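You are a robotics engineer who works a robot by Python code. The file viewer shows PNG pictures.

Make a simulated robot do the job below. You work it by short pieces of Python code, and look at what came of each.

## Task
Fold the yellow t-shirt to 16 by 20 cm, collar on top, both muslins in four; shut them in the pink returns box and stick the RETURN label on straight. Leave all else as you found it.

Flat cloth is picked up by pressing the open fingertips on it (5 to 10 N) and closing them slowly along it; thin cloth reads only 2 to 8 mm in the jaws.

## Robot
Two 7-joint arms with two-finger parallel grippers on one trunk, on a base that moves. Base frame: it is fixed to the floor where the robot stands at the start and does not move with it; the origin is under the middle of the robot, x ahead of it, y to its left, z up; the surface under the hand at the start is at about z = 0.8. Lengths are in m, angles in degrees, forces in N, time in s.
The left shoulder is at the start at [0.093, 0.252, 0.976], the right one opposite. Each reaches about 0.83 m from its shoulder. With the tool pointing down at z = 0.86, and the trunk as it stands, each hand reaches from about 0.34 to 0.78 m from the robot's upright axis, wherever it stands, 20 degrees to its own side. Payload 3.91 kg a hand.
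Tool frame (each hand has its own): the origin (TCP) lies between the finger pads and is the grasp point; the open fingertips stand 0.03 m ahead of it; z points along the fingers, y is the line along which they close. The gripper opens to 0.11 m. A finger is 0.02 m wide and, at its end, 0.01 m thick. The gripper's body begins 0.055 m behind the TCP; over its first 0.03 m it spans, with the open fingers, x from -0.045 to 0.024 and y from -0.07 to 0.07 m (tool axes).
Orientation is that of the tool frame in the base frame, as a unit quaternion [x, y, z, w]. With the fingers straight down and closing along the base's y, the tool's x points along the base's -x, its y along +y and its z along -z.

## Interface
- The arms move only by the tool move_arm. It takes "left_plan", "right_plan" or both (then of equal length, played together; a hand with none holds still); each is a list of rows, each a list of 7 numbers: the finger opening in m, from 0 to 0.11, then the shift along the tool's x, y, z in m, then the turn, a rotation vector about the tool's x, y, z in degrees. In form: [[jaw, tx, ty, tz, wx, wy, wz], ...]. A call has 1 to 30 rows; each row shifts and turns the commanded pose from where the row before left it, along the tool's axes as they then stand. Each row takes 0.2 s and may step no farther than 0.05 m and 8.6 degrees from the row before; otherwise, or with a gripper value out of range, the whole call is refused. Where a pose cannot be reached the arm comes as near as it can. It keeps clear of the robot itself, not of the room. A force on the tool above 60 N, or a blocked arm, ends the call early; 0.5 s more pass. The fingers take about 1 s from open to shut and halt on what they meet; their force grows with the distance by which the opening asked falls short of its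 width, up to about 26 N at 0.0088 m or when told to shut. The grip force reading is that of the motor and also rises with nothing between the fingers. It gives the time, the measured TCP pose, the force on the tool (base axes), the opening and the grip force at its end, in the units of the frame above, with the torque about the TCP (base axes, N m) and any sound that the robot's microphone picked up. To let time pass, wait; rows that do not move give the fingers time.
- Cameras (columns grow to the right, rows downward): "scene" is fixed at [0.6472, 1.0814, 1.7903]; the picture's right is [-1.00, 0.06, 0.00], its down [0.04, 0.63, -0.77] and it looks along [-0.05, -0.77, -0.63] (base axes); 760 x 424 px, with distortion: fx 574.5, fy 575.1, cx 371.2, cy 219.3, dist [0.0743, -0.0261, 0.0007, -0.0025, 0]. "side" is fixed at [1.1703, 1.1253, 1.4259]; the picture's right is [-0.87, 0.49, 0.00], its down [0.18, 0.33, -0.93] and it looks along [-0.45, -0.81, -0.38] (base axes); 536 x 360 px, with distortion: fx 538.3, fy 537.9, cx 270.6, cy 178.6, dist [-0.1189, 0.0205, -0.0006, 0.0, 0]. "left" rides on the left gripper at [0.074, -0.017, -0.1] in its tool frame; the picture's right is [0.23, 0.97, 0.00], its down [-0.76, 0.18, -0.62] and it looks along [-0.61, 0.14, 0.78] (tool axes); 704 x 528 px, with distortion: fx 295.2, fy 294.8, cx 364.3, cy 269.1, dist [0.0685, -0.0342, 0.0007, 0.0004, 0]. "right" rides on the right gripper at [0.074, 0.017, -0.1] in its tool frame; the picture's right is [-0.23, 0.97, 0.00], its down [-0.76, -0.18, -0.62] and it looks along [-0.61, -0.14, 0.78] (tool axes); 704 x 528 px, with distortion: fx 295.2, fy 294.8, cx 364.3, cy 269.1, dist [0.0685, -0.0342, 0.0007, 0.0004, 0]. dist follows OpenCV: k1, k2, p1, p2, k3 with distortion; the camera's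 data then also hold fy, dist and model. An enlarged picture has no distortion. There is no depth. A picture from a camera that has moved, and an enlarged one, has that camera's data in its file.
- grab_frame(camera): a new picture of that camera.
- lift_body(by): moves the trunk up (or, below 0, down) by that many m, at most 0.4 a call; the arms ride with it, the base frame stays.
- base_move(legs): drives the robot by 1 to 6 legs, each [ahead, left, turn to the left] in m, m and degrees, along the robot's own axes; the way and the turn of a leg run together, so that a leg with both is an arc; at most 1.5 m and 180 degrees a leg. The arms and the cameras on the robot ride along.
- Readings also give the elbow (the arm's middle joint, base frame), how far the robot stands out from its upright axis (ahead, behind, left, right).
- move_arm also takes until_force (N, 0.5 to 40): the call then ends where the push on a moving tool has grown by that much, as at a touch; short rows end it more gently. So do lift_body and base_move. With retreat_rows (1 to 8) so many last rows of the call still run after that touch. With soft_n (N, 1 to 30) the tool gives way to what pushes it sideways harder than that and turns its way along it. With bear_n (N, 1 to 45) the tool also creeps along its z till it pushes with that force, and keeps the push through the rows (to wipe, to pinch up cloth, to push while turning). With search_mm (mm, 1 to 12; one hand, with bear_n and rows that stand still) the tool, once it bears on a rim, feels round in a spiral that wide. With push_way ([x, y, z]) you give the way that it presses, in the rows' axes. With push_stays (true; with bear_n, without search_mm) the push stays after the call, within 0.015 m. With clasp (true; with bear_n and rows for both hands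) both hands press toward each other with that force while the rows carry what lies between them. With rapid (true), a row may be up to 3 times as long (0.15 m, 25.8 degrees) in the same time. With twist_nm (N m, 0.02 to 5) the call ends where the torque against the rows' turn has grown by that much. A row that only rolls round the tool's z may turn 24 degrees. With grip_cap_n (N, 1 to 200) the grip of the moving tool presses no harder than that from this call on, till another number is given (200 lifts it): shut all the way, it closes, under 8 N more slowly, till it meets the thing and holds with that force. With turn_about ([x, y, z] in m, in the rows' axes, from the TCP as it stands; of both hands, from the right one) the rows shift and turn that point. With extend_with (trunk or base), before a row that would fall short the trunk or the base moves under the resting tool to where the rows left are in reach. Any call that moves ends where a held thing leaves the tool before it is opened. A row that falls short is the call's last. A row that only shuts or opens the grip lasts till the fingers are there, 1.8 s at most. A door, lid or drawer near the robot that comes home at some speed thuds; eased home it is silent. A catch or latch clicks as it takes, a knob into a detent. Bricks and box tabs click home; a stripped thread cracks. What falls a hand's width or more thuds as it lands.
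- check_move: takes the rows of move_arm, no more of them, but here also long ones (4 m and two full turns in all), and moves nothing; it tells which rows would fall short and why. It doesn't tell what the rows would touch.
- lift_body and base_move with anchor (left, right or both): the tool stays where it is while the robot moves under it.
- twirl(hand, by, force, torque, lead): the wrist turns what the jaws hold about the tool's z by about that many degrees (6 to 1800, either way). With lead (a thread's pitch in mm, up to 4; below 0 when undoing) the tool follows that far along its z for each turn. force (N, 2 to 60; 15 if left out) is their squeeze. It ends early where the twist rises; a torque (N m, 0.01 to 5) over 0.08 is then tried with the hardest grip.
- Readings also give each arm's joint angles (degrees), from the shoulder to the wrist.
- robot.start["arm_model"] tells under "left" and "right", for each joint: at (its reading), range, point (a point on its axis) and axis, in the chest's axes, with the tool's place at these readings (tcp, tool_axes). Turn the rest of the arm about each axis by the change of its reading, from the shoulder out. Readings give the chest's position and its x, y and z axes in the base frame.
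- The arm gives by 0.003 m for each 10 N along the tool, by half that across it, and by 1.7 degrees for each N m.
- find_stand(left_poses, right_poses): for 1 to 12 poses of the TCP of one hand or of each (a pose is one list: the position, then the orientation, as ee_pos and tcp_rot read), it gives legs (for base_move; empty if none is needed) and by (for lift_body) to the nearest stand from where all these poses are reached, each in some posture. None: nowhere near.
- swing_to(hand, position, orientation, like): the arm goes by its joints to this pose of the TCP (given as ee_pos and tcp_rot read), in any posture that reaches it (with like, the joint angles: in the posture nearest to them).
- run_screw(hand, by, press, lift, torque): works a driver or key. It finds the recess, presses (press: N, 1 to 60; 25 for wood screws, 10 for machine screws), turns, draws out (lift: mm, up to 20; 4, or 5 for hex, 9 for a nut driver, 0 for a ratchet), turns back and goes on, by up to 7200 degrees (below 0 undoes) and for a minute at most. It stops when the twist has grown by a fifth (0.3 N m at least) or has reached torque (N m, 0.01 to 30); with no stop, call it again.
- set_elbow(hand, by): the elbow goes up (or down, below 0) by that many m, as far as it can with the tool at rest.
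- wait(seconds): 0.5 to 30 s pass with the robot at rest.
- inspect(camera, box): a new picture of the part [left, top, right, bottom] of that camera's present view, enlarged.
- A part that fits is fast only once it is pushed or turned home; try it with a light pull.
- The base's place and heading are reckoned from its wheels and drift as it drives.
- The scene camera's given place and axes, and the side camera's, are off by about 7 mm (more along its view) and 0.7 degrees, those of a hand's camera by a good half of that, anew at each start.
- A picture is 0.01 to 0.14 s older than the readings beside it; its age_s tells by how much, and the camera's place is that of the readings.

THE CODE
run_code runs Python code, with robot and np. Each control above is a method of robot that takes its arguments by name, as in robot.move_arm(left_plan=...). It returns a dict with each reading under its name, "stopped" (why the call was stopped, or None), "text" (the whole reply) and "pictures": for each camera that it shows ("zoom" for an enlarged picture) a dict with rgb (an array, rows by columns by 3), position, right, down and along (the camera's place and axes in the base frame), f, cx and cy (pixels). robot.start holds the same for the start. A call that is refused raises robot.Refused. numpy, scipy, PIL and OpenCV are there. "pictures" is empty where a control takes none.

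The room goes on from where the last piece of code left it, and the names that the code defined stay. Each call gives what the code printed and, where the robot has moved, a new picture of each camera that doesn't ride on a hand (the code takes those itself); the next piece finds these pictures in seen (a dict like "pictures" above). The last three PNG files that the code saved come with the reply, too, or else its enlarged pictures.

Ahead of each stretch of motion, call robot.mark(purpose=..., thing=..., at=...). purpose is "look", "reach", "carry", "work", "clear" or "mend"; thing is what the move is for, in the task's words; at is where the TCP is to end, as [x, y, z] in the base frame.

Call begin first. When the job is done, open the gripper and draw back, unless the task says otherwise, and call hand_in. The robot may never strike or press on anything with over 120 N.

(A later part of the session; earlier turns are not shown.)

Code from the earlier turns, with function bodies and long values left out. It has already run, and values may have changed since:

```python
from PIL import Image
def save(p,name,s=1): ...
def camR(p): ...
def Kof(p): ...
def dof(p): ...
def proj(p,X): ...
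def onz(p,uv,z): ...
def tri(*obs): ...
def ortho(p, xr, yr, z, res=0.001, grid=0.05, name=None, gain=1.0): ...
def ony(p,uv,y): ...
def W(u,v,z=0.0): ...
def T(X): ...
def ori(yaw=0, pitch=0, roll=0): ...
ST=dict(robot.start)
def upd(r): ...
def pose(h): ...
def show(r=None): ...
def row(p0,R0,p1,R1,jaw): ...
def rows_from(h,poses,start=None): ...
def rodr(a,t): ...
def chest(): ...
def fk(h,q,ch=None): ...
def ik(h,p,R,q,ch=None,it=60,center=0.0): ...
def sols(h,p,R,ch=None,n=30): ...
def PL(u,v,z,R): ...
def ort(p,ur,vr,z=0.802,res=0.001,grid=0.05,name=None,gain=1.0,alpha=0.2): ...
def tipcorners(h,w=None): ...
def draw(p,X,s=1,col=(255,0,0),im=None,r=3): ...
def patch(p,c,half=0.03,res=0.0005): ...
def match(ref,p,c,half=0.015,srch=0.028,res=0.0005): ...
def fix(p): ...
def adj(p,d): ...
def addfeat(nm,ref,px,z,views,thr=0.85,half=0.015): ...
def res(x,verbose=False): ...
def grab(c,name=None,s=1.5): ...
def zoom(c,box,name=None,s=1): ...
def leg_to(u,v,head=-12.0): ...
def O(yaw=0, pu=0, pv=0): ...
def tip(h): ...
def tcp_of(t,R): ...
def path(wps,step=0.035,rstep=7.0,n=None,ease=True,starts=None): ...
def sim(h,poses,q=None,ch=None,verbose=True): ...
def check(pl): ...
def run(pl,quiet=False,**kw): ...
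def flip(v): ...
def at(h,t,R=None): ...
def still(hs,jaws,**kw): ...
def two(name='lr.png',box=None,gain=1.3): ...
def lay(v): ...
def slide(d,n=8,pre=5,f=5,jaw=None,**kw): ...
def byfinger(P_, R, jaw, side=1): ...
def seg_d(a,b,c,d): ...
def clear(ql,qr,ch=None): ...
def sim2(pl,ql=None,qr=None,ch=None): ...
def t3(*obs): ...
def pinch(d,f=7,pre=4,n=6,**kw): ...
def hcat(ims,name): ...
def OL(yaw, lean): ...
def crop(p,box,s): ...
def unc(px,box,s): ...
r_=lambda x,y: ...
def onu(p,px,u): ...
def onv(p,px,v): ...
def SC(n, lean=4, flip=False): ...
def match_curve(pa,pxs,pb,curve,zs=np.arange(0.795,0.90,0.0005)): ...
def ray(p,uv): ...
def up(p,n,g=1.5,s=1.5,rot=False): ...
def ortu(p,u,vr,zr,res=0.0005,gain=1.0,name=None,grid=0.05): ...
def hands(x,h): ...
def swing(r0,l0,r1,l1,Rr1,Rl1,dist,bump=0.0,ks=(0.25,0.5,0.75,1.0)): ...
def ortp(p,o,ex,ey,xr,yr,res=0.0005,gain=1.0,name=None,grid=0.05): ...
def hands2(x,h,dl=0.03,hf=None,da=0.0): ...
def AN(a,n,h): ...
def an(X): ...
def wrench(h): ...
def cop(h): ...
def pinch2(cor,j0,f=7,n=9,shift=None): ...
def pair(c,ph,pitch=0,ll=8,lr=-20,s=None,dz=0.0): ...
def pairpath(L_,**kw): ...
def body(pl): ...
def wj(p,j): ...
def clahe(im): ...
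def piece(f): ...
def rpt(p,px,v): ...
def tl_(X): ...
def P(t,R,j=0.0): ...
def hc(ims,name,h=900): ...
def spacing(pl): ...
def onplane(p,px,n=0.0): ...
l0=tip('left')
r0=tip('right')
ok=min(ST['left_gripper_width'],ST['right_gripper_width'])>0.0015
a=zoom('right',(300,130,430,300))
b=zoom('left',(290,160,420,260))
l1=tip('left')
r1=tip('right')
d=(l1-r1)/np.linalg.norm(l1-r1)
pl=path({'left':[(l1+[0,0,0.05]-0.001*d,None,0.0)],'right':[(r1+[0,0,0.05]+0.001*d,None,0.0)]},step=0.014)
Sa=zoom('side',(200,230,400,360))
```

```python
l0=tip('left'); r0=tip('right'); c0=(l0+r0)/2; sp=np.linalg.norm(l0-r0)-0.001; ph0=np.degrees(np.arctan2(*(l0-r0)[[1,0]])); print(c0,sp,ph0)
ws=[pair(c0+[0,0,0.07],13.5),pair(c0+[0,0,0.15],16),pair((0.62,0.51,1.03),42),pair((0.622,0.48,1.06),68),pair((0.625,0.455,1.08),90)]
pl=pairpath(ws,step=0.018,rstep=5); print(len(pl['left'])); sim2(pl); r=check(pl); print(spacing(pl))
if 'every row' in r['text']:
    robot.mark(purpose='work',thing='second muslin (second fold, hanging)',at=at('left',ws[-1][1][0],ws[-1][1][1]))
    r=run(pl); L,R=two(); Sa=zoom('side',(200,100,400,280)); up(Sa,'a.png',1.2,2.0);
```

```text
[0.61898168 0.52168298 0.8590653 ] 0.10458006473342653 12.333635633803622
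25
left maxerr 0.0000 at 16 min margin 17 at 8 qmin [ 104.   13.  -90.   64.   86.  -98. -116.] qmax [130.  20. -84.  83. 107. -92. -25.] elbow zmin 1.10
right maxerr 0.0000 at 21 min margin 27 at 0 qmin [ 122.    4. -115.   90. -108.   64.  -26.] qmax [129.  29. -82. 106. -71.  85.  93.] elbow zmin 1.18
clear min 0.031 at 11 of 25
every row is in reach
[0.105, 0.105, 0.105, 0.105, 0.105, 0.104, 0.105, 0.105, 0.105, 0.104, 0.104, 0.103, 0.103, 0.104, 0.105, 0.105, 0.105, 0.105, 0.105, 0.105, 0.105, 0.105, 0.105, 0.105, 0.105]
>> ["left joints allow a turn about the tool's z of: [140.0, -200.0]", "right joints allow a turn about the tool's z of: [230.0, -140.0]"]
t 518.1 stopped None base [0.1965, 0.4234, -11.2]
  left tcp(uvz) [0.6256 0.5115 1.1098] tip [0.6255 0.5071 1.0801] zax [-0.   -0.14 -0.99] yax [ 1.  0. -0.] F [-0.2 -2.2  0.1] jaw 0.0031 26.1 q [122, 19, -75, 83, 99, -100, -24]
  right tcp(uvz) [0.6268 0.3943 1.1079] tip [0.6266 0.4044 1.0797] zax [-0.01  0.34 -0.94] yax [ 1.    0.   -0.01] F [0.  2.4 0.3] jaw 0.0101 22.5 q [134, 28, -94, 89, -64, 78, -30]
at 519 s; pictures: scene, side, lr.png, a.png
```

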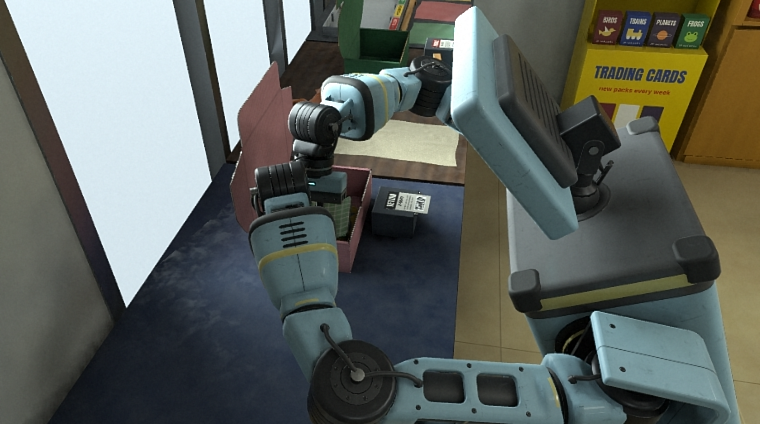

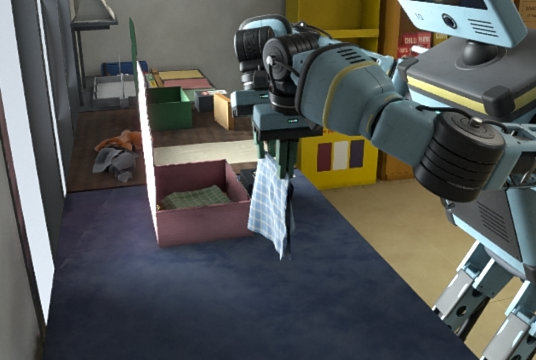

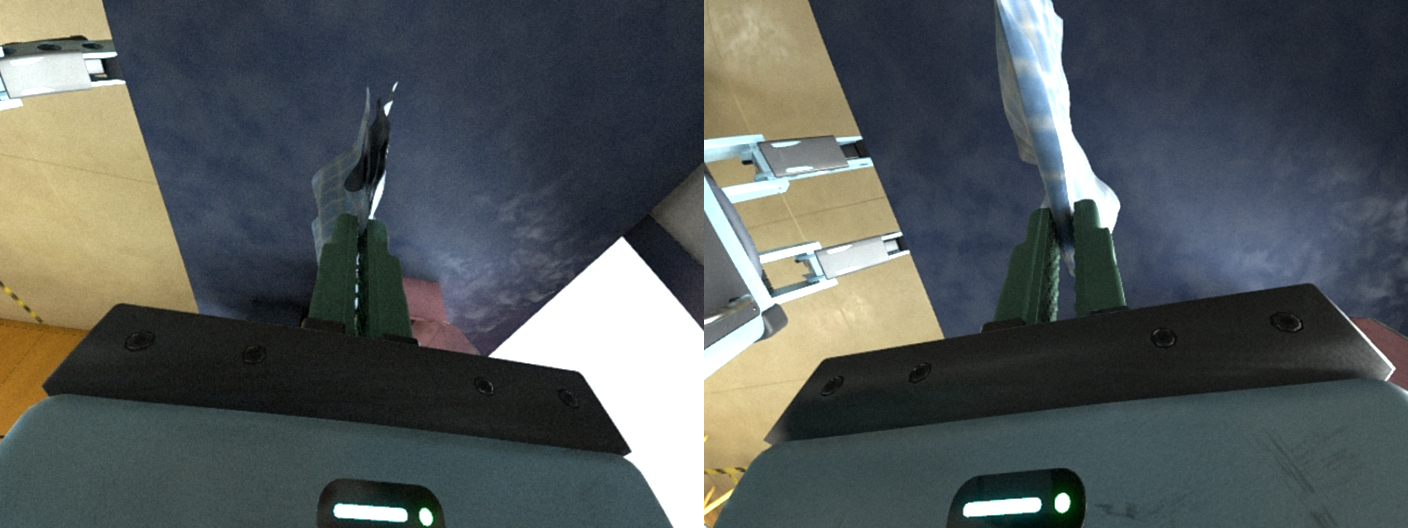

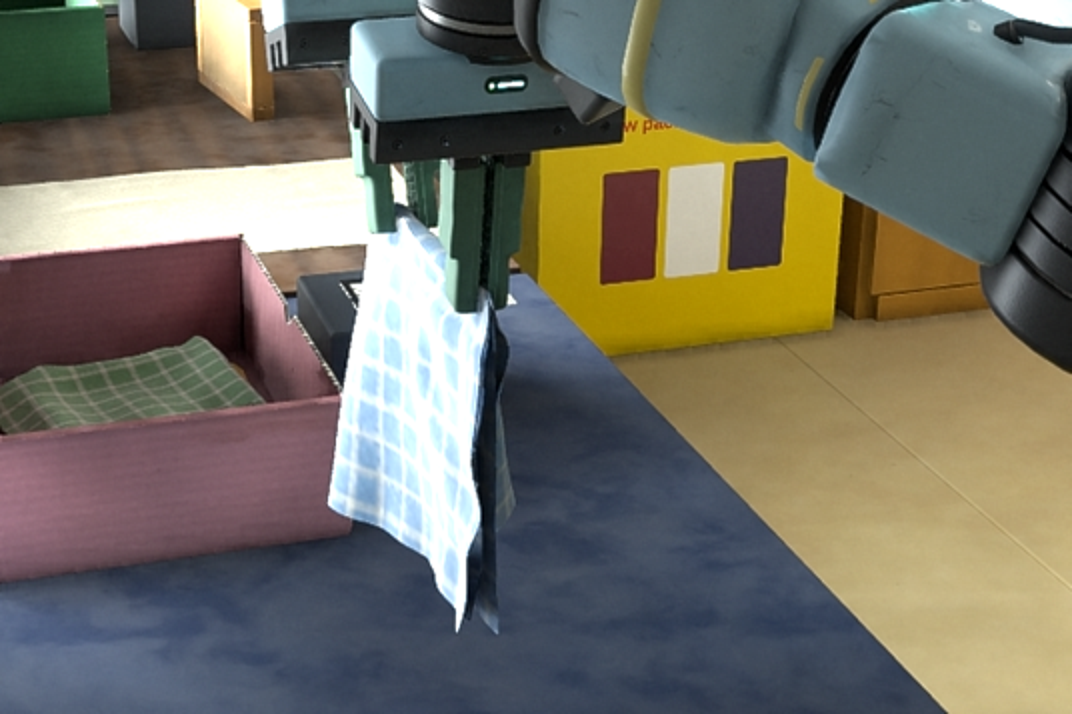

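```python
lg=leg_to(0.13,0.04); print(lg)
robot.mark(purpose='carry',thing='second muslin (light blue)',at=at('left',(0.655,0.09,1.08)))
r=upd(robot.base_move(legs=[lg])); show(); print(T(np.r_[ST['robot x, y, heading'][:2],0]))
L,R=two(); Sa=zoom('side',(130,60,330,260)); up(Sa,'a.png',1.2,2.0);
hcat([ort(L,(0.58,0.87),(-0.15,0.23),z=0.893,res=0.0006,grid=0.02,gain=1.6),ort(R,(0.58,0.87),(-0.15,0.23),z=0.893,res=0.0006,grid=0.02,gain=1.6)],'o.png')
```

```text
[0.02292612390200849, -0.41517588331601385, -0.8000000000000007]
t 522.9 stopped None base [0.1375, 0.0305, -12.2]
  left tcp(uvz) [0.6532 0.1033 1.1095] tip [0.653  0.0991 1.0798] zax [-0.01 -0.14 -0.99] yax [ 1.   -0.02 -0.01] F [-0.1 -2.8  0.1] jaw 0.0031 25.4 q [122, 18, -76, 83, 99, -100, -24]
  right tcp(uvz) [ 0.6516 -0.0138  1.1076] tip [ 0.6516 -0.0037  1.0794] zax [-0.    0.34 -0.94] yax [ 1.   -0.02 -0.01] F [0.2 2.3 0.5] jaw 0.0101 22.6 q [134, 28, -94, 89, -64, 78, -29]
[0.12815399 0.05842136 0.        ]
at 524 s; pictures: scene, side, lr.png, a.png, o.png
```

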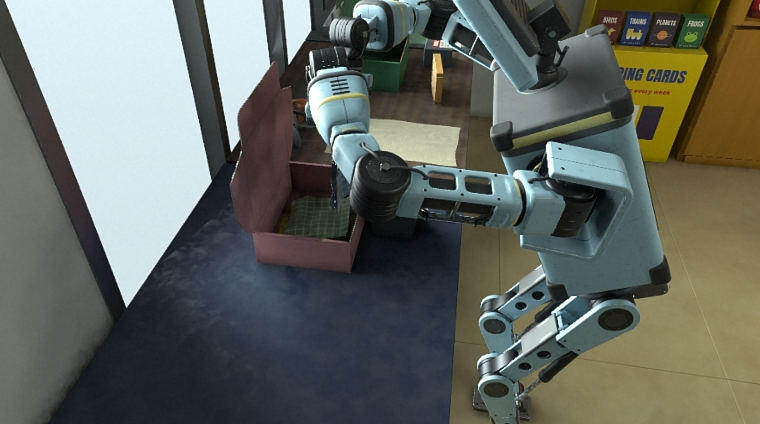

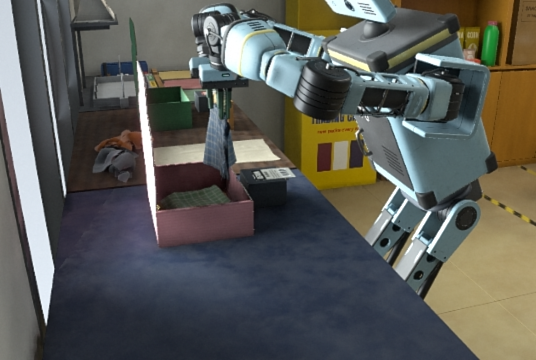

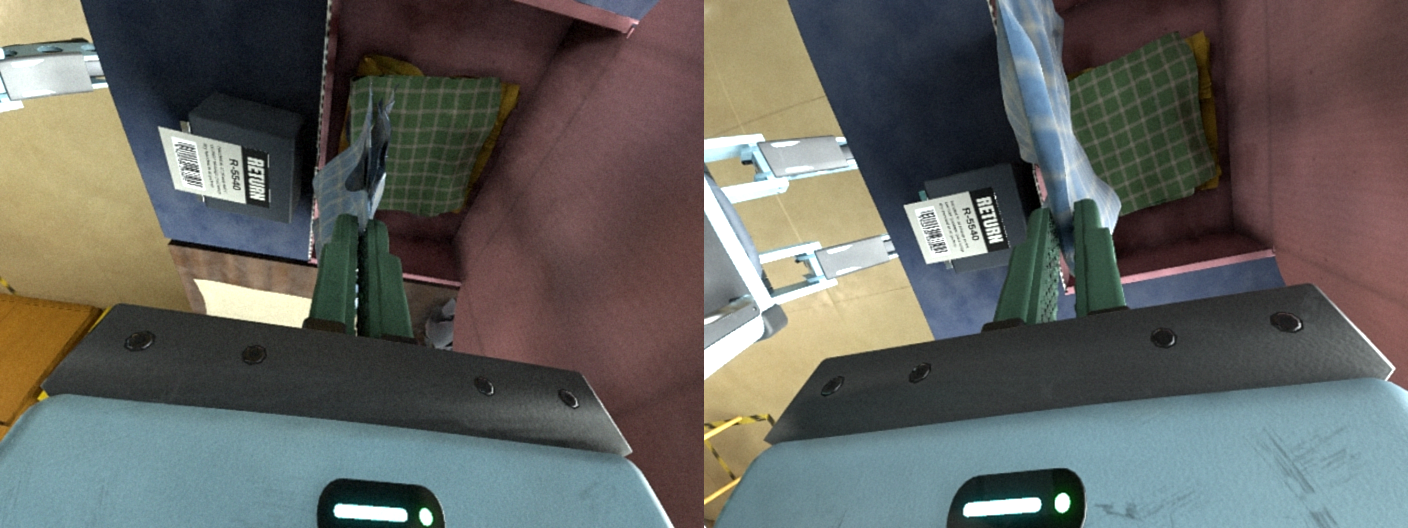

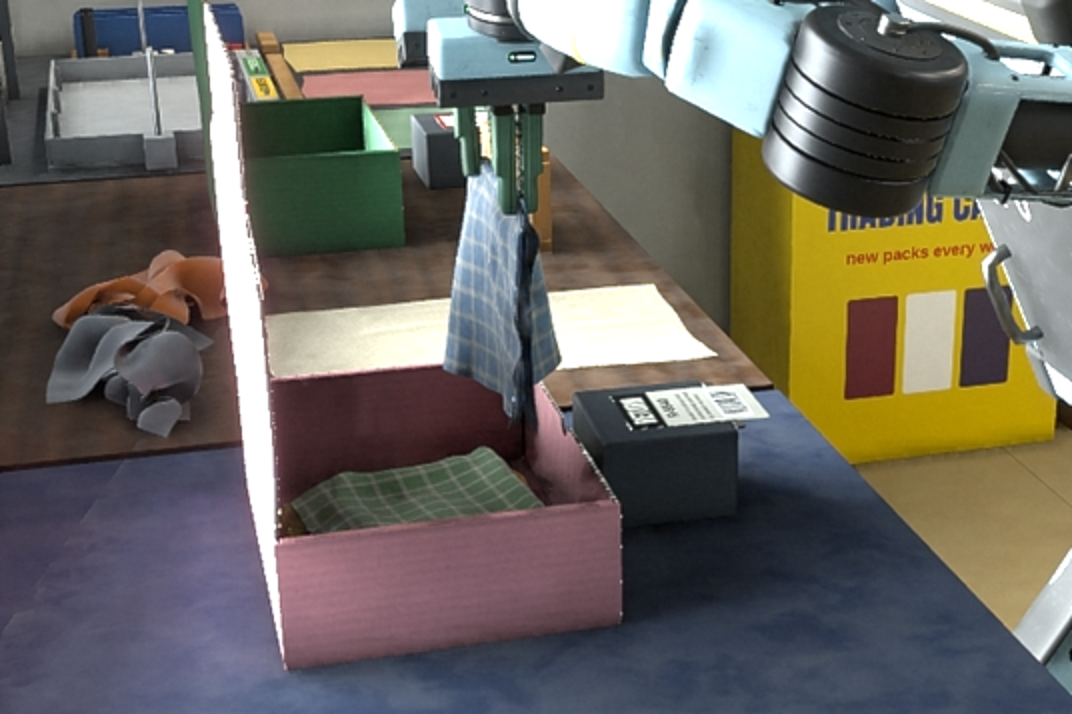

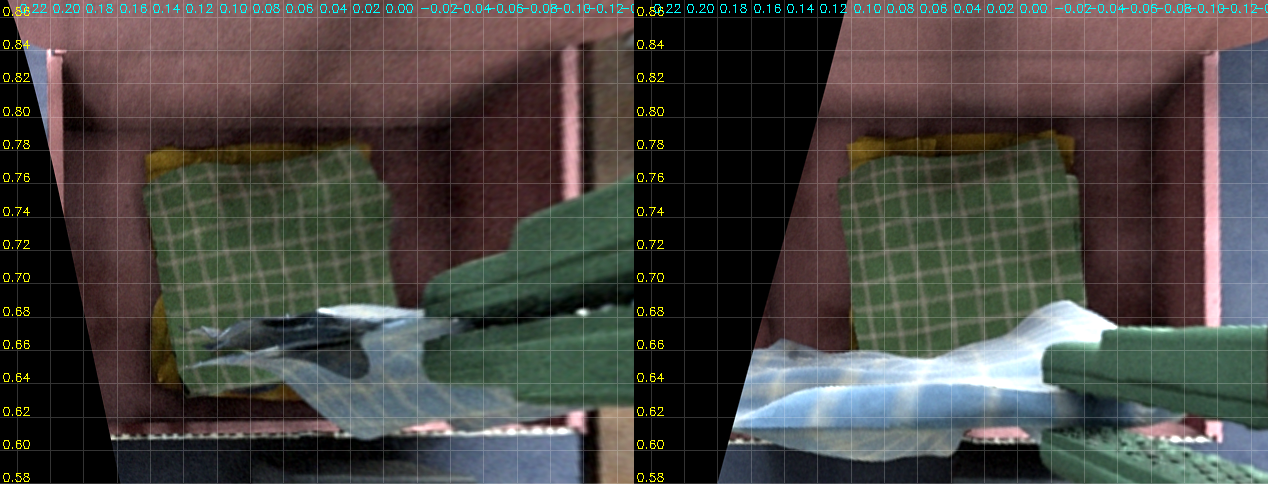

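```python
Zl=zoom('left',(270,70,470,270)); Zr=zoom('right',(250,60,490,280)); Sz=zoom('side',(190,100,260,185))
Image.fromarray(np.hstack([up(Zl,None,1.5,1.1),up(Zr,None,1.2,1.1)])).save('a.png'); up(Sz,'b.png',1.2,2)
t3((Sa,(560/2,365/2)),(L,(313,180))); t3((Sa,(445/2,370/2)),(R,(1118-704,210))); t3((Sa,(512/2,418/2)),(L,(396,83)))
```

```text
[0.6094 0.041  0.9394] [0.0031, 0.0031]
[ 0.6832 -0.0302  0.9182] [0.0018, 0.0018]
[0.6654 0.1341 0.9388] [0.0019, 0.0019]
at 524 s; pictures: a.png, b.png
```

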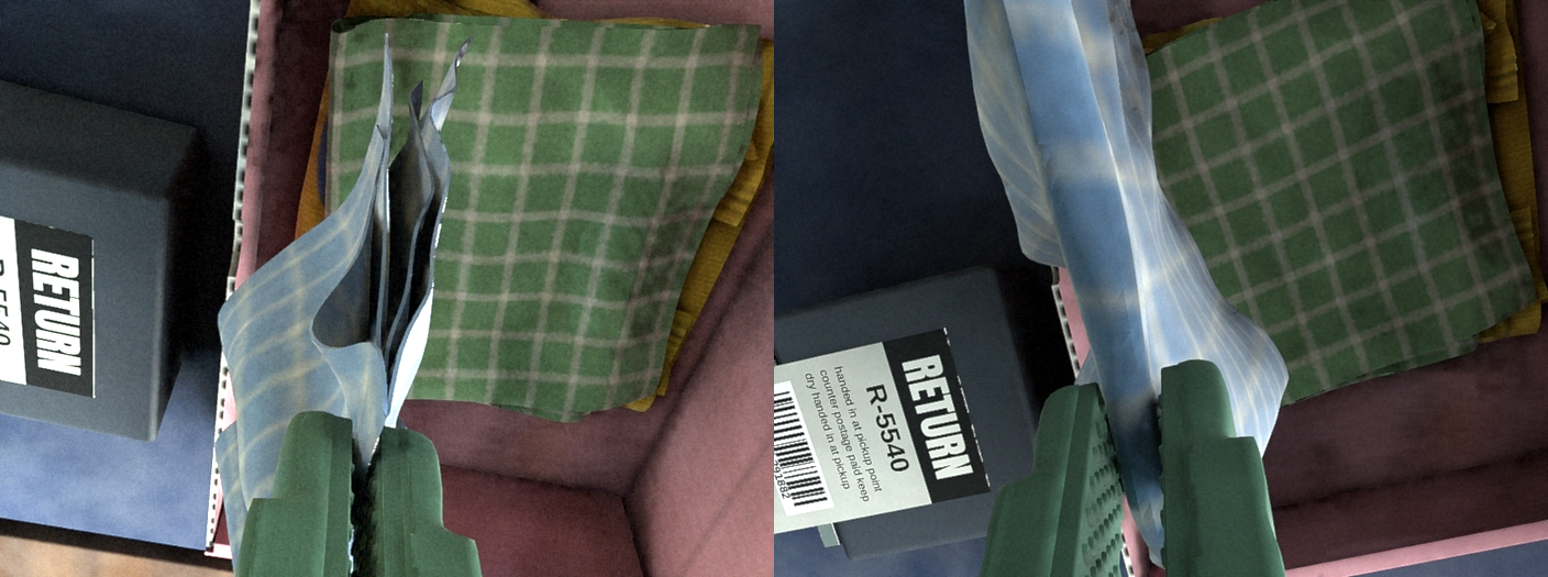

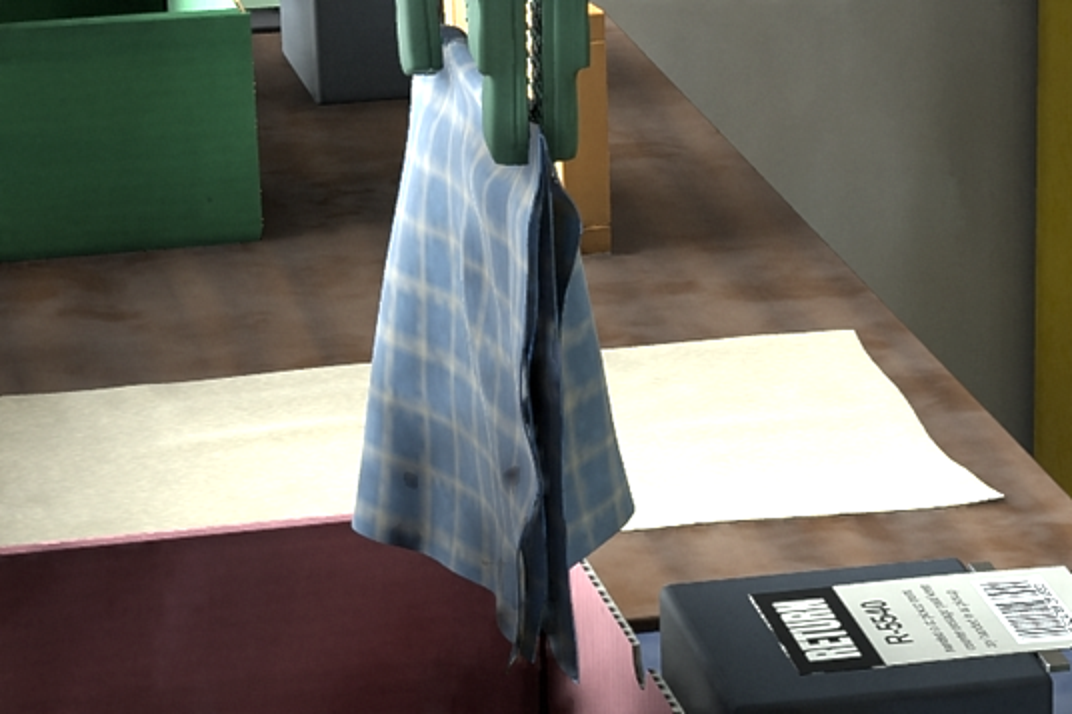

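```python
vc=0.043; sp=0.1015
w1=[pair((0.735,0.046,1.06),90,17),pair((0.785,vc,1.03),90,30),pair((0.80,vc,1.012),90,34)]
pl=pairpath(w1,step=0.018,rstep=4.5); print(len(pl['left'])); A_,B_=sim2(pl); r=check(pl); body(pl)
if 'every row' in r['text']:
    robot.mark(purpose='carry',thing='second muslin (light blue)',at=at('left',w1[-1][1][0],w1[-1][1][1]))
    r=run(pl); L,R=two(gain=1.7); Sa=zoom('side',(130,120,270,240)); up(Sa,'a.png',1.3,2.0);
```

```text
11
left maxerr 0.0000 at 6 min margin 18 at 0 qmin [116.  18. -86.  80.  64. -97. -29.] qmax [127.  19. -80.  82. 100. -73. -25.] elbow zmin 1.16
right maxerr 0.0000 at 0 min margin 36 at 0 qmin [ 116.   27.  -91.   85. -107.   59.  -36.] qmax [132.  28. -86.  88. -67.  79. -29.] elbow zmin 1.16
clear min 0.029 at 6 of 11
every row is in reach
[('right', 'umax 0.822 zmin 1.026'), ('left', 'umax 0.813 zmin 1.040')]
>> ["left joints allow a turn about the tool's z of: [150.0, -240.0]", "right joints allow a turn about the tool's z of: [210.0, -140.0]"]
t 526.4 stopped None base [0.1375, 0.0303, -12.2]
  left tcp(uvz) [0.7831 0.0976 1.0364] tip [0.7997 0.0933 1.0118] zax [ 0.55 -0.14 -0.82] yax [ 0.83 -0.    0.56] F [ 0.7 -1.5  0.8] jaw 0.0031 26.4 q [116, 18, -85, 81, 64, -73, -27]
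  right tcp(uvz) [ 0.784  -0.0183  1.0354] tip [ 0.7998 -0.008   1.0121] zax [ 0.53  0.34 -0.78] yax [ 0.83 -0.    0.56] F [0.1 1.  0.6] jaw 0.0101 23.1 q [127, 27, -102, 85, -98, 49, -32]
at 527 s; pictures: scene, side, lr.png, a.png
```

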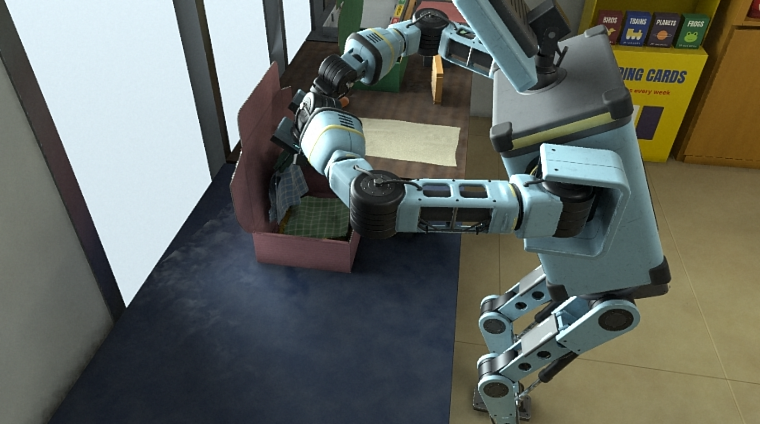

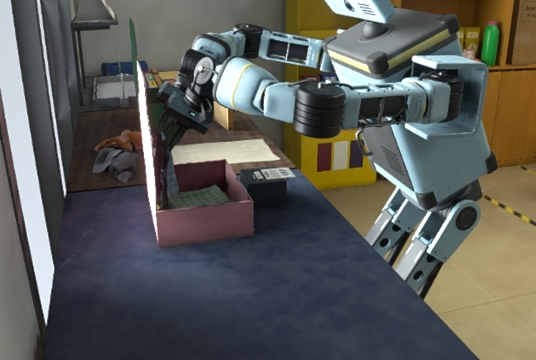

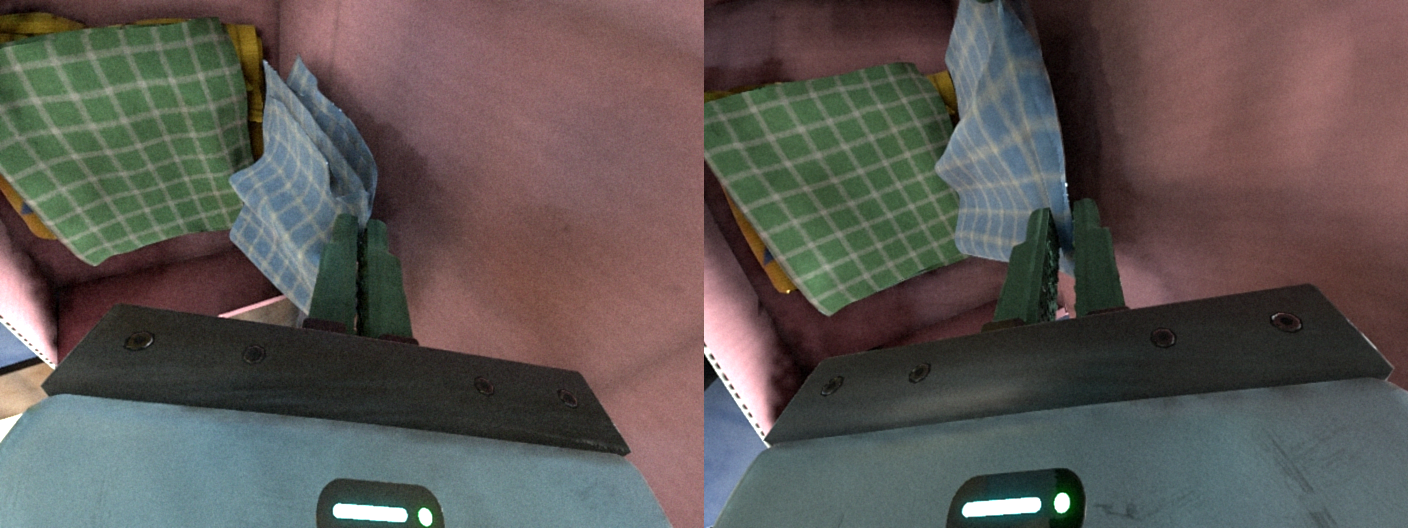

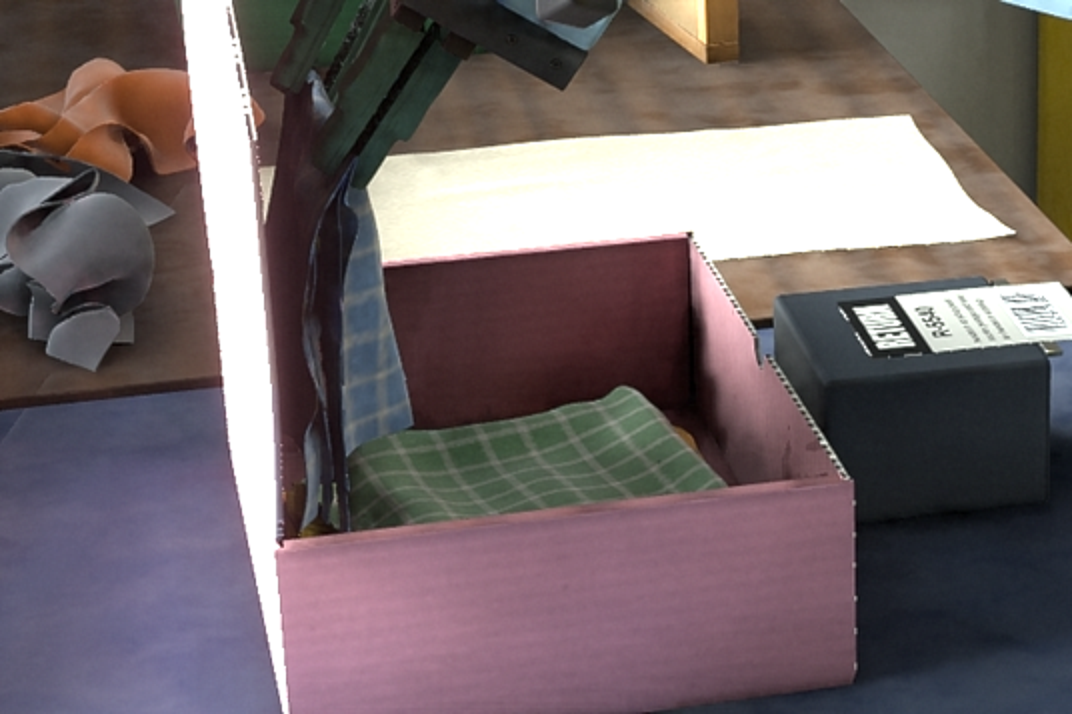

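```python
print('blue ripple'); t3((L,(229,181)),(R,(935-704,167)))
print('blue right corner'); t3((L,(230,237)),(R,(957-704,251)))
print('blue left corner'); t3((L,(265,60)),(Sa,(340/2,531/2)))
print('green near right'); t3((L,(97,265)),(R,(828-704,316)))
print('green far left'); t3((L,(214,18)),(R,(908-704,63)))
Zl=zoom('left',(60,10,400,265)); Zr=zoom('right',(60,20,400,275))
Image.fromarray(np.hstack([up(Zl,None,1.5,1.1),up(Zr,None,1.5,1.1)])).save('a.png')
```

```text
blue ripple
[0.77   0.0398 0.8714] [0.0019, 0.0019]
blue right corner
[ 0.7663 -0.0311  0.8592] [0.0029, 0.0029]
blue left corner
[0.8057 0.1239 0.8647] [0.0001, 0.0001]
green near right
[ 0.6583 -0.0552  0.8381] [0.0036, 0.0036]
green far left
[0.7857 0.1318 0.8124] [0.0024, 0.0024]
at 527 s; pictures: a.png
```

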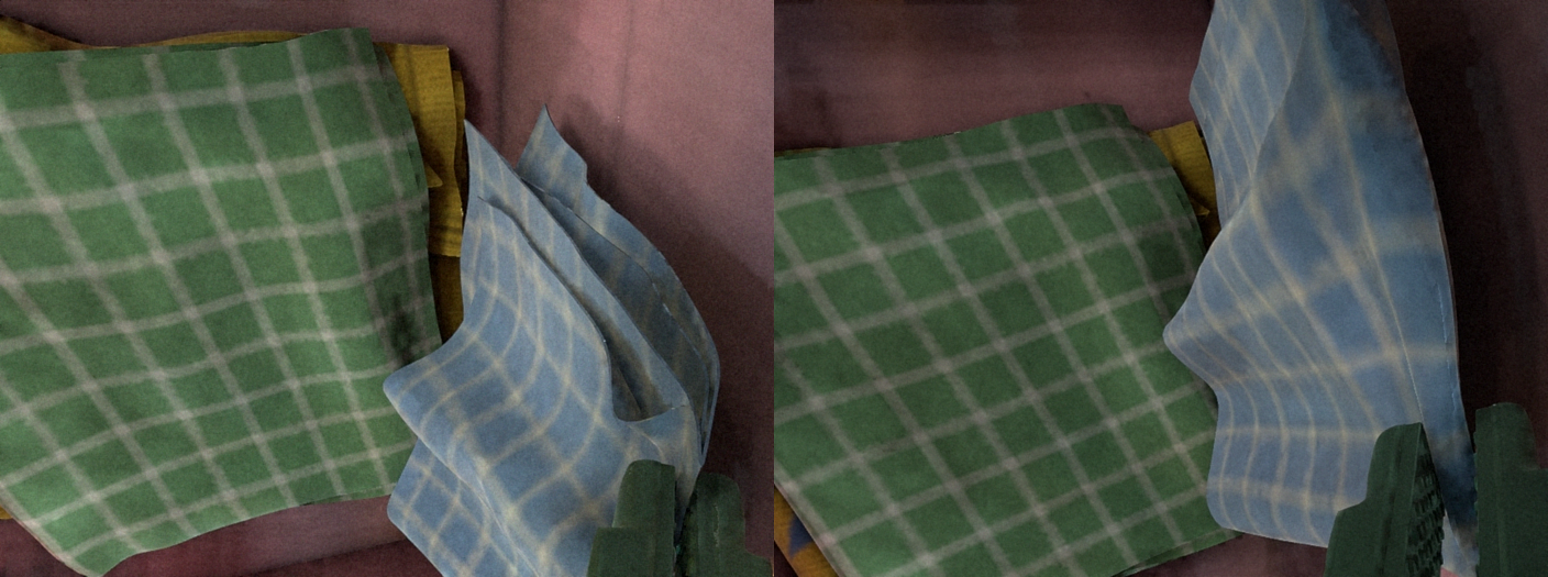

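```python
w2=[pair((0.816,vc,1.005),90,44),pair((0.812,vc,0.99),90,42),pair((0.79,vc,0.977),90,35),pair((0.748,vc,0.946),90,23),pair((0.692,vc,0.892),90,9),pair((0.656,vc,0.860),90,0)]
pl=pairpath(w2,step=0.014,rstep=4); print(len(pl['left'])); sim2(pl); r=check(pl); body(pl)
if 'every row' in r['text']:
    robot.mark(purpose='carry',thing='second muslin (light blue)',at=at('left',w2[-1][1][0],w2[-1][1][1]))
    r=run(pl); L,R=two(gain=1.7); Sa=zoom('side',(130,140,270,240)); up(Sa,'a.png',1.3,2.0);
```

```text
20
left maxerr 0.0000 at 1 min margin 34 at 19 qmin [105.  18. -88.  81.  49. -81. -26.] qmax [116.  20. -81.  87.  83. -70. -23.] elbow zmin 1.09
right maxerr 0.0000 at 7 min margin 46 at 19 qmin [ 103.   27.  -98.   85. -118.   50.  -32.] qmax [124.  30. -87.  91. -91.  69. -28.] elbow zmin 1.09
clear min 0.029 at 3 of 20
every row is in reach
[('right', 'umax 0.826 zmin 0.924'), ('left', 'umax 0.816 zmin 0.941')]
>> ["left joints allow a turn about the tool's z of: [140.0, -200.0]", "right joints allow a turn about the tool's z of: [230.0, -140.0]"]
t 531.4 stopped None base [0.1375, 0.0303, -12.2]
  left tcp(uvz) [0.6566 0.098  0.8902] tip [0.6566 0.0939 0.8605] zax [ 0.   -0.13 -0.99] yax [1. 0. 0.] F [-0.1 -0.8  0.5] jaw 0.0029 26.1 q [104, 20, -87, 86, 83, -81, -24]
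  right tcp(uvz) [ 0.6559 -0.0179  0.8884] tip [ 0.6559 -0.0078  0.8602] zax [ 0.    0.34 -0.94] yax [1. 0. 0.] F [0.2 0.6 0.6] jaw 0.0101 22.5 q [115, 29, -104, 91, -80, 59, -32]
at 532 s; pictures: scene, side, lr.png, a.png
```

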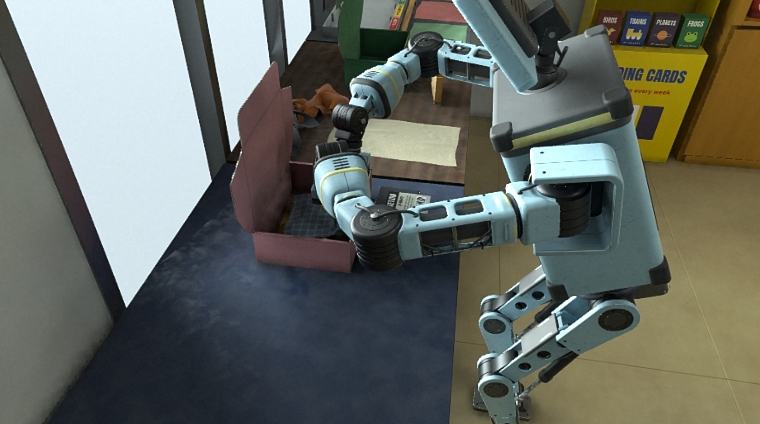

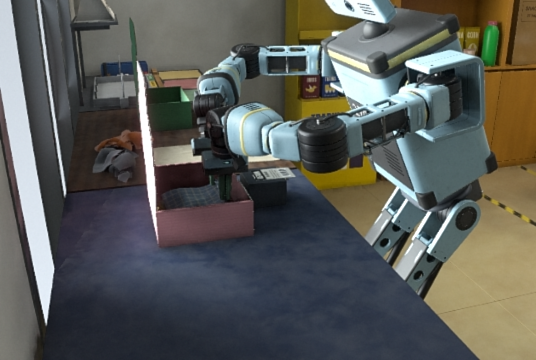

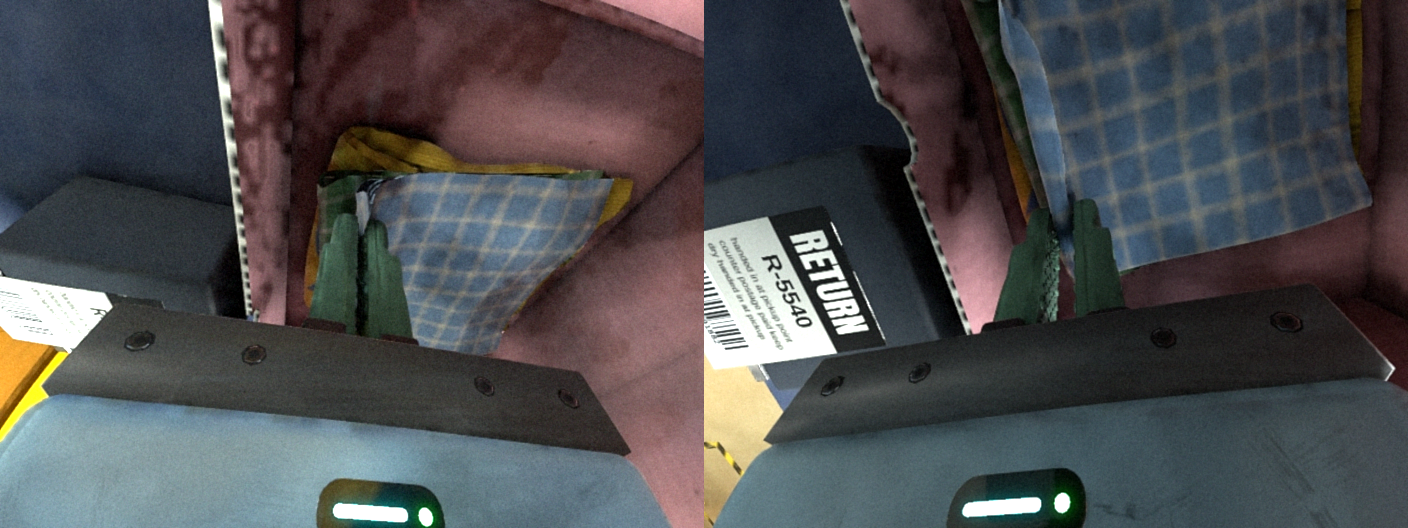

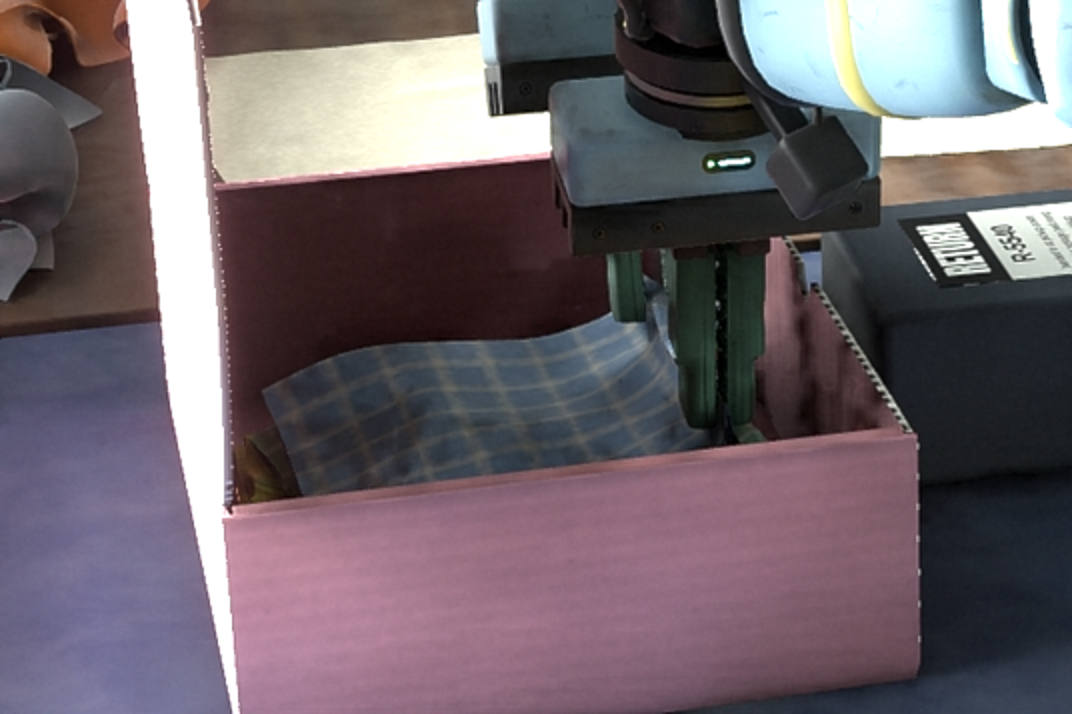

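```python
def wj2(p,jr,jl): return ((p[0][0],p[0][1],jr),(p[1][0],p[1][1],jl))
w3=[wj2(pair((0.654,vc,0.856),90,0,dz=-0.004),0.019,0.014),wj2(pair((0.643,vc,0.856),90,-4,dz=-0.004),0.021,0.018),wj2(pair((0.645,vc,0.885),90,-4),0.021,0.018),wj2(pair((0.655,vc-0.005,0.96),90,0,s=0.15),0.021,0.02)]
pl=pairpath(w3,step=0.012,rstep=4); body(pl); print(len(pl['left']))
robot.mark(purpose='clear',thing='second muslin (light blue)',at=at('left',w3[-1][1][0],w3[-1][1][1]))
r=run(pl)
L,R=two('b.png',gain=1.8)
hcat([ort(L,(0.58,0.87),(-0.15,0.23),z=0.852,res=0.0006,grid=0.02,gain=1.8),ort(R,(0.58,0.87),(-0.15,0.23),z=0.852,res=0.0006,grid=0.02,gain=1.8)],'o.png')
Sa=zoom('side',(140,150,260,230)); up(Sa,'a.png',1.4,2.0);
```

```text
[('right', 'umax 0.725 zmin 0.919'), ('left', 'umax 0.725 zmin 0.932')]
13
>> ["left joints allow a turn about the tool's z of: [140.0, -190.0]", "right joints allow a turn about the tool's z of: [230.0, -140.0]"]
t 534.9 stopped None base [0.1375, 0.0303, -12.2]
  left tcp(uvz) [0.6551 0.1177 0.9898] tip [0.655  0.1135 0.9601] zax [-0.01 -0.14 -0.99] yax [ 1.    0.   -0.01] F [-0.4 -0.1  0.4] jaw 0.02 0.1 q [112, 23, -81, 89, 91, -90, -24]
  right tcp(uvz) [ 0.6554 -0.0472  0.9885] tip [ 0.6555 -0.0368  0.9604] zax [ 0.    0.35 -0.94] yax [ 1. -0.  0.] F [ 0.3 -0.   0.3] jaw 0.02 0.0 q [124, 34, -99, 95, -73, 68, -33]
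at 535 s; pictures: scene, side, b.png, o.png, a.png
```

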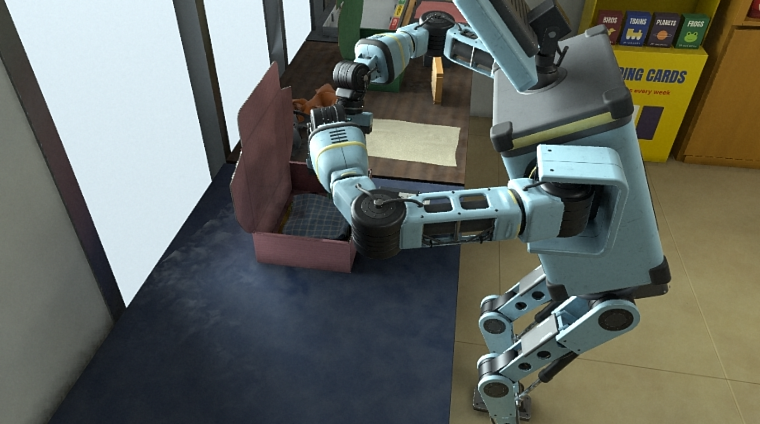

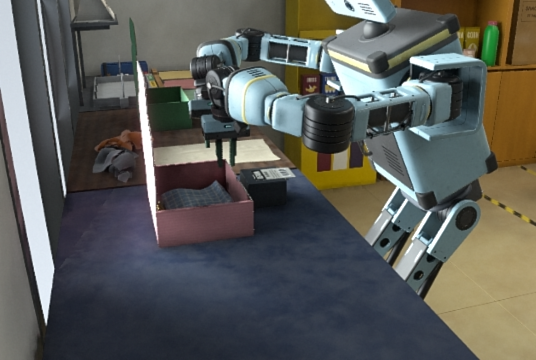

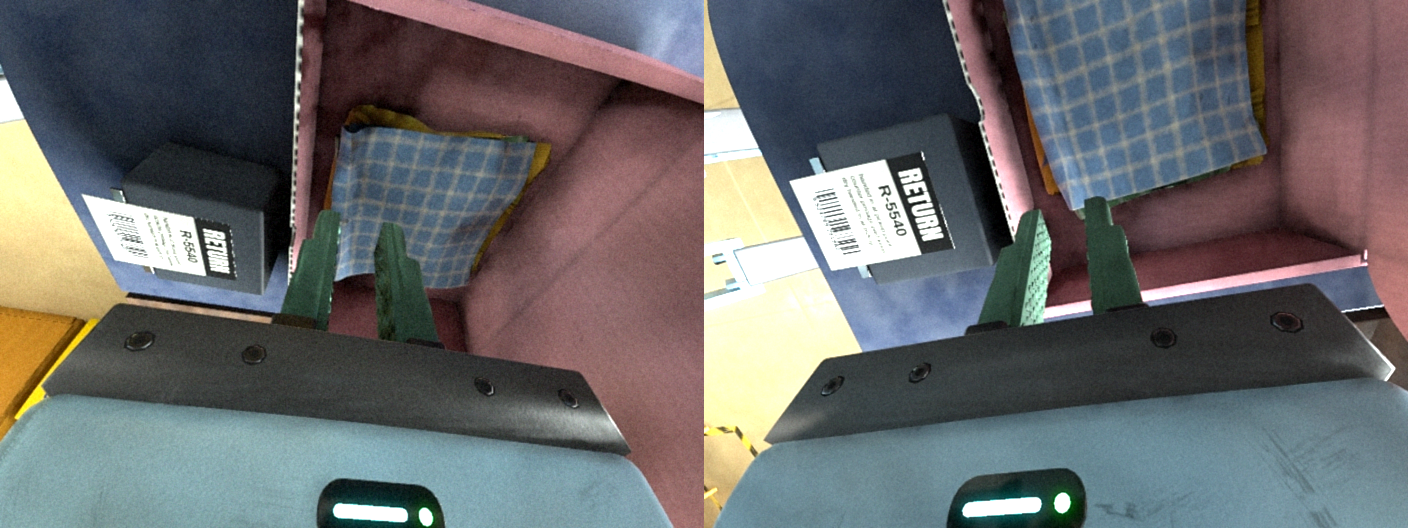

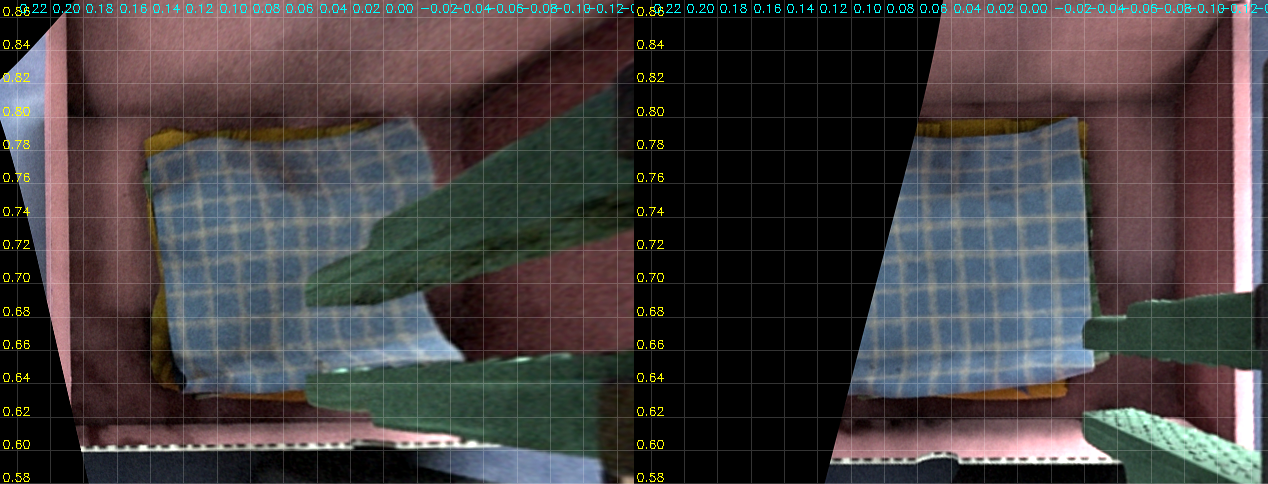

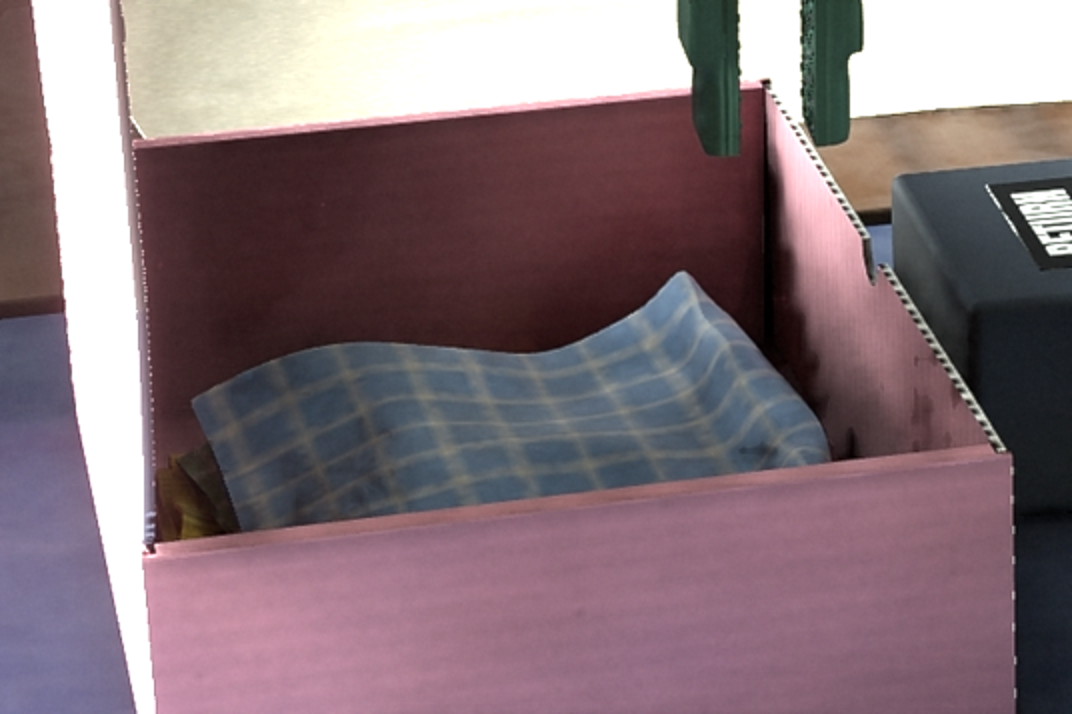

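```python
Zl=zoom('left',(310,90,570,300)); Zr=zoom('right',(300,20,580,230))
up(Zl,'a.png',1.8,1.6); up(Zr,'b.png',1.6,1.6)
print('near right'); t3((Sa,(683/2,272/2)),(R,(1072-704,210)))
print('far right'); t3((Sa,(191/2,402/2)),(R,(1267-704,152)))
cur=np.array([(1267,152),(1230,163),(1190,176),(1150,188),(1110,201),(1072,210)])-[704,0]
match_curve(Sa,np.array([(260,365),(340,344),(420,346),(520,353),(600,332),(650,297)])/2,R,cur,zs=np.arange(0.83,0.91,0.0005));
```

```text
near right
[ 0.6482 -0.0448  0.8574] [0.0021, 0.0021]
far right
[ 0.8057 -0.0358  0.8373] [0.002, 0.002]
[130.  182.5] [ 0.782  -0.0367  0.8455] px err 0.6 [532. 160.]
[170. 172.] [ 0.7566 -0.039   0.8485] px err 0.2 [499. 172.]
[210. 173.] [ 0.7314 -0.0419  0.8435] px err 0.2 [465. 183.]
[260.  176.5] [ 0.6994 -0.0459  0.8355] px err 0.2 [425. 195.]
[300. 166.] [ 0.6732 -0.0472  0.839 ] px err 0.1 [395. 204.]
[325.  148.5] [ 0.6568 -0.0462  0.8495] px err 0.1 [376. 208.]
at 535 s; pictures: a.png, b.png
```

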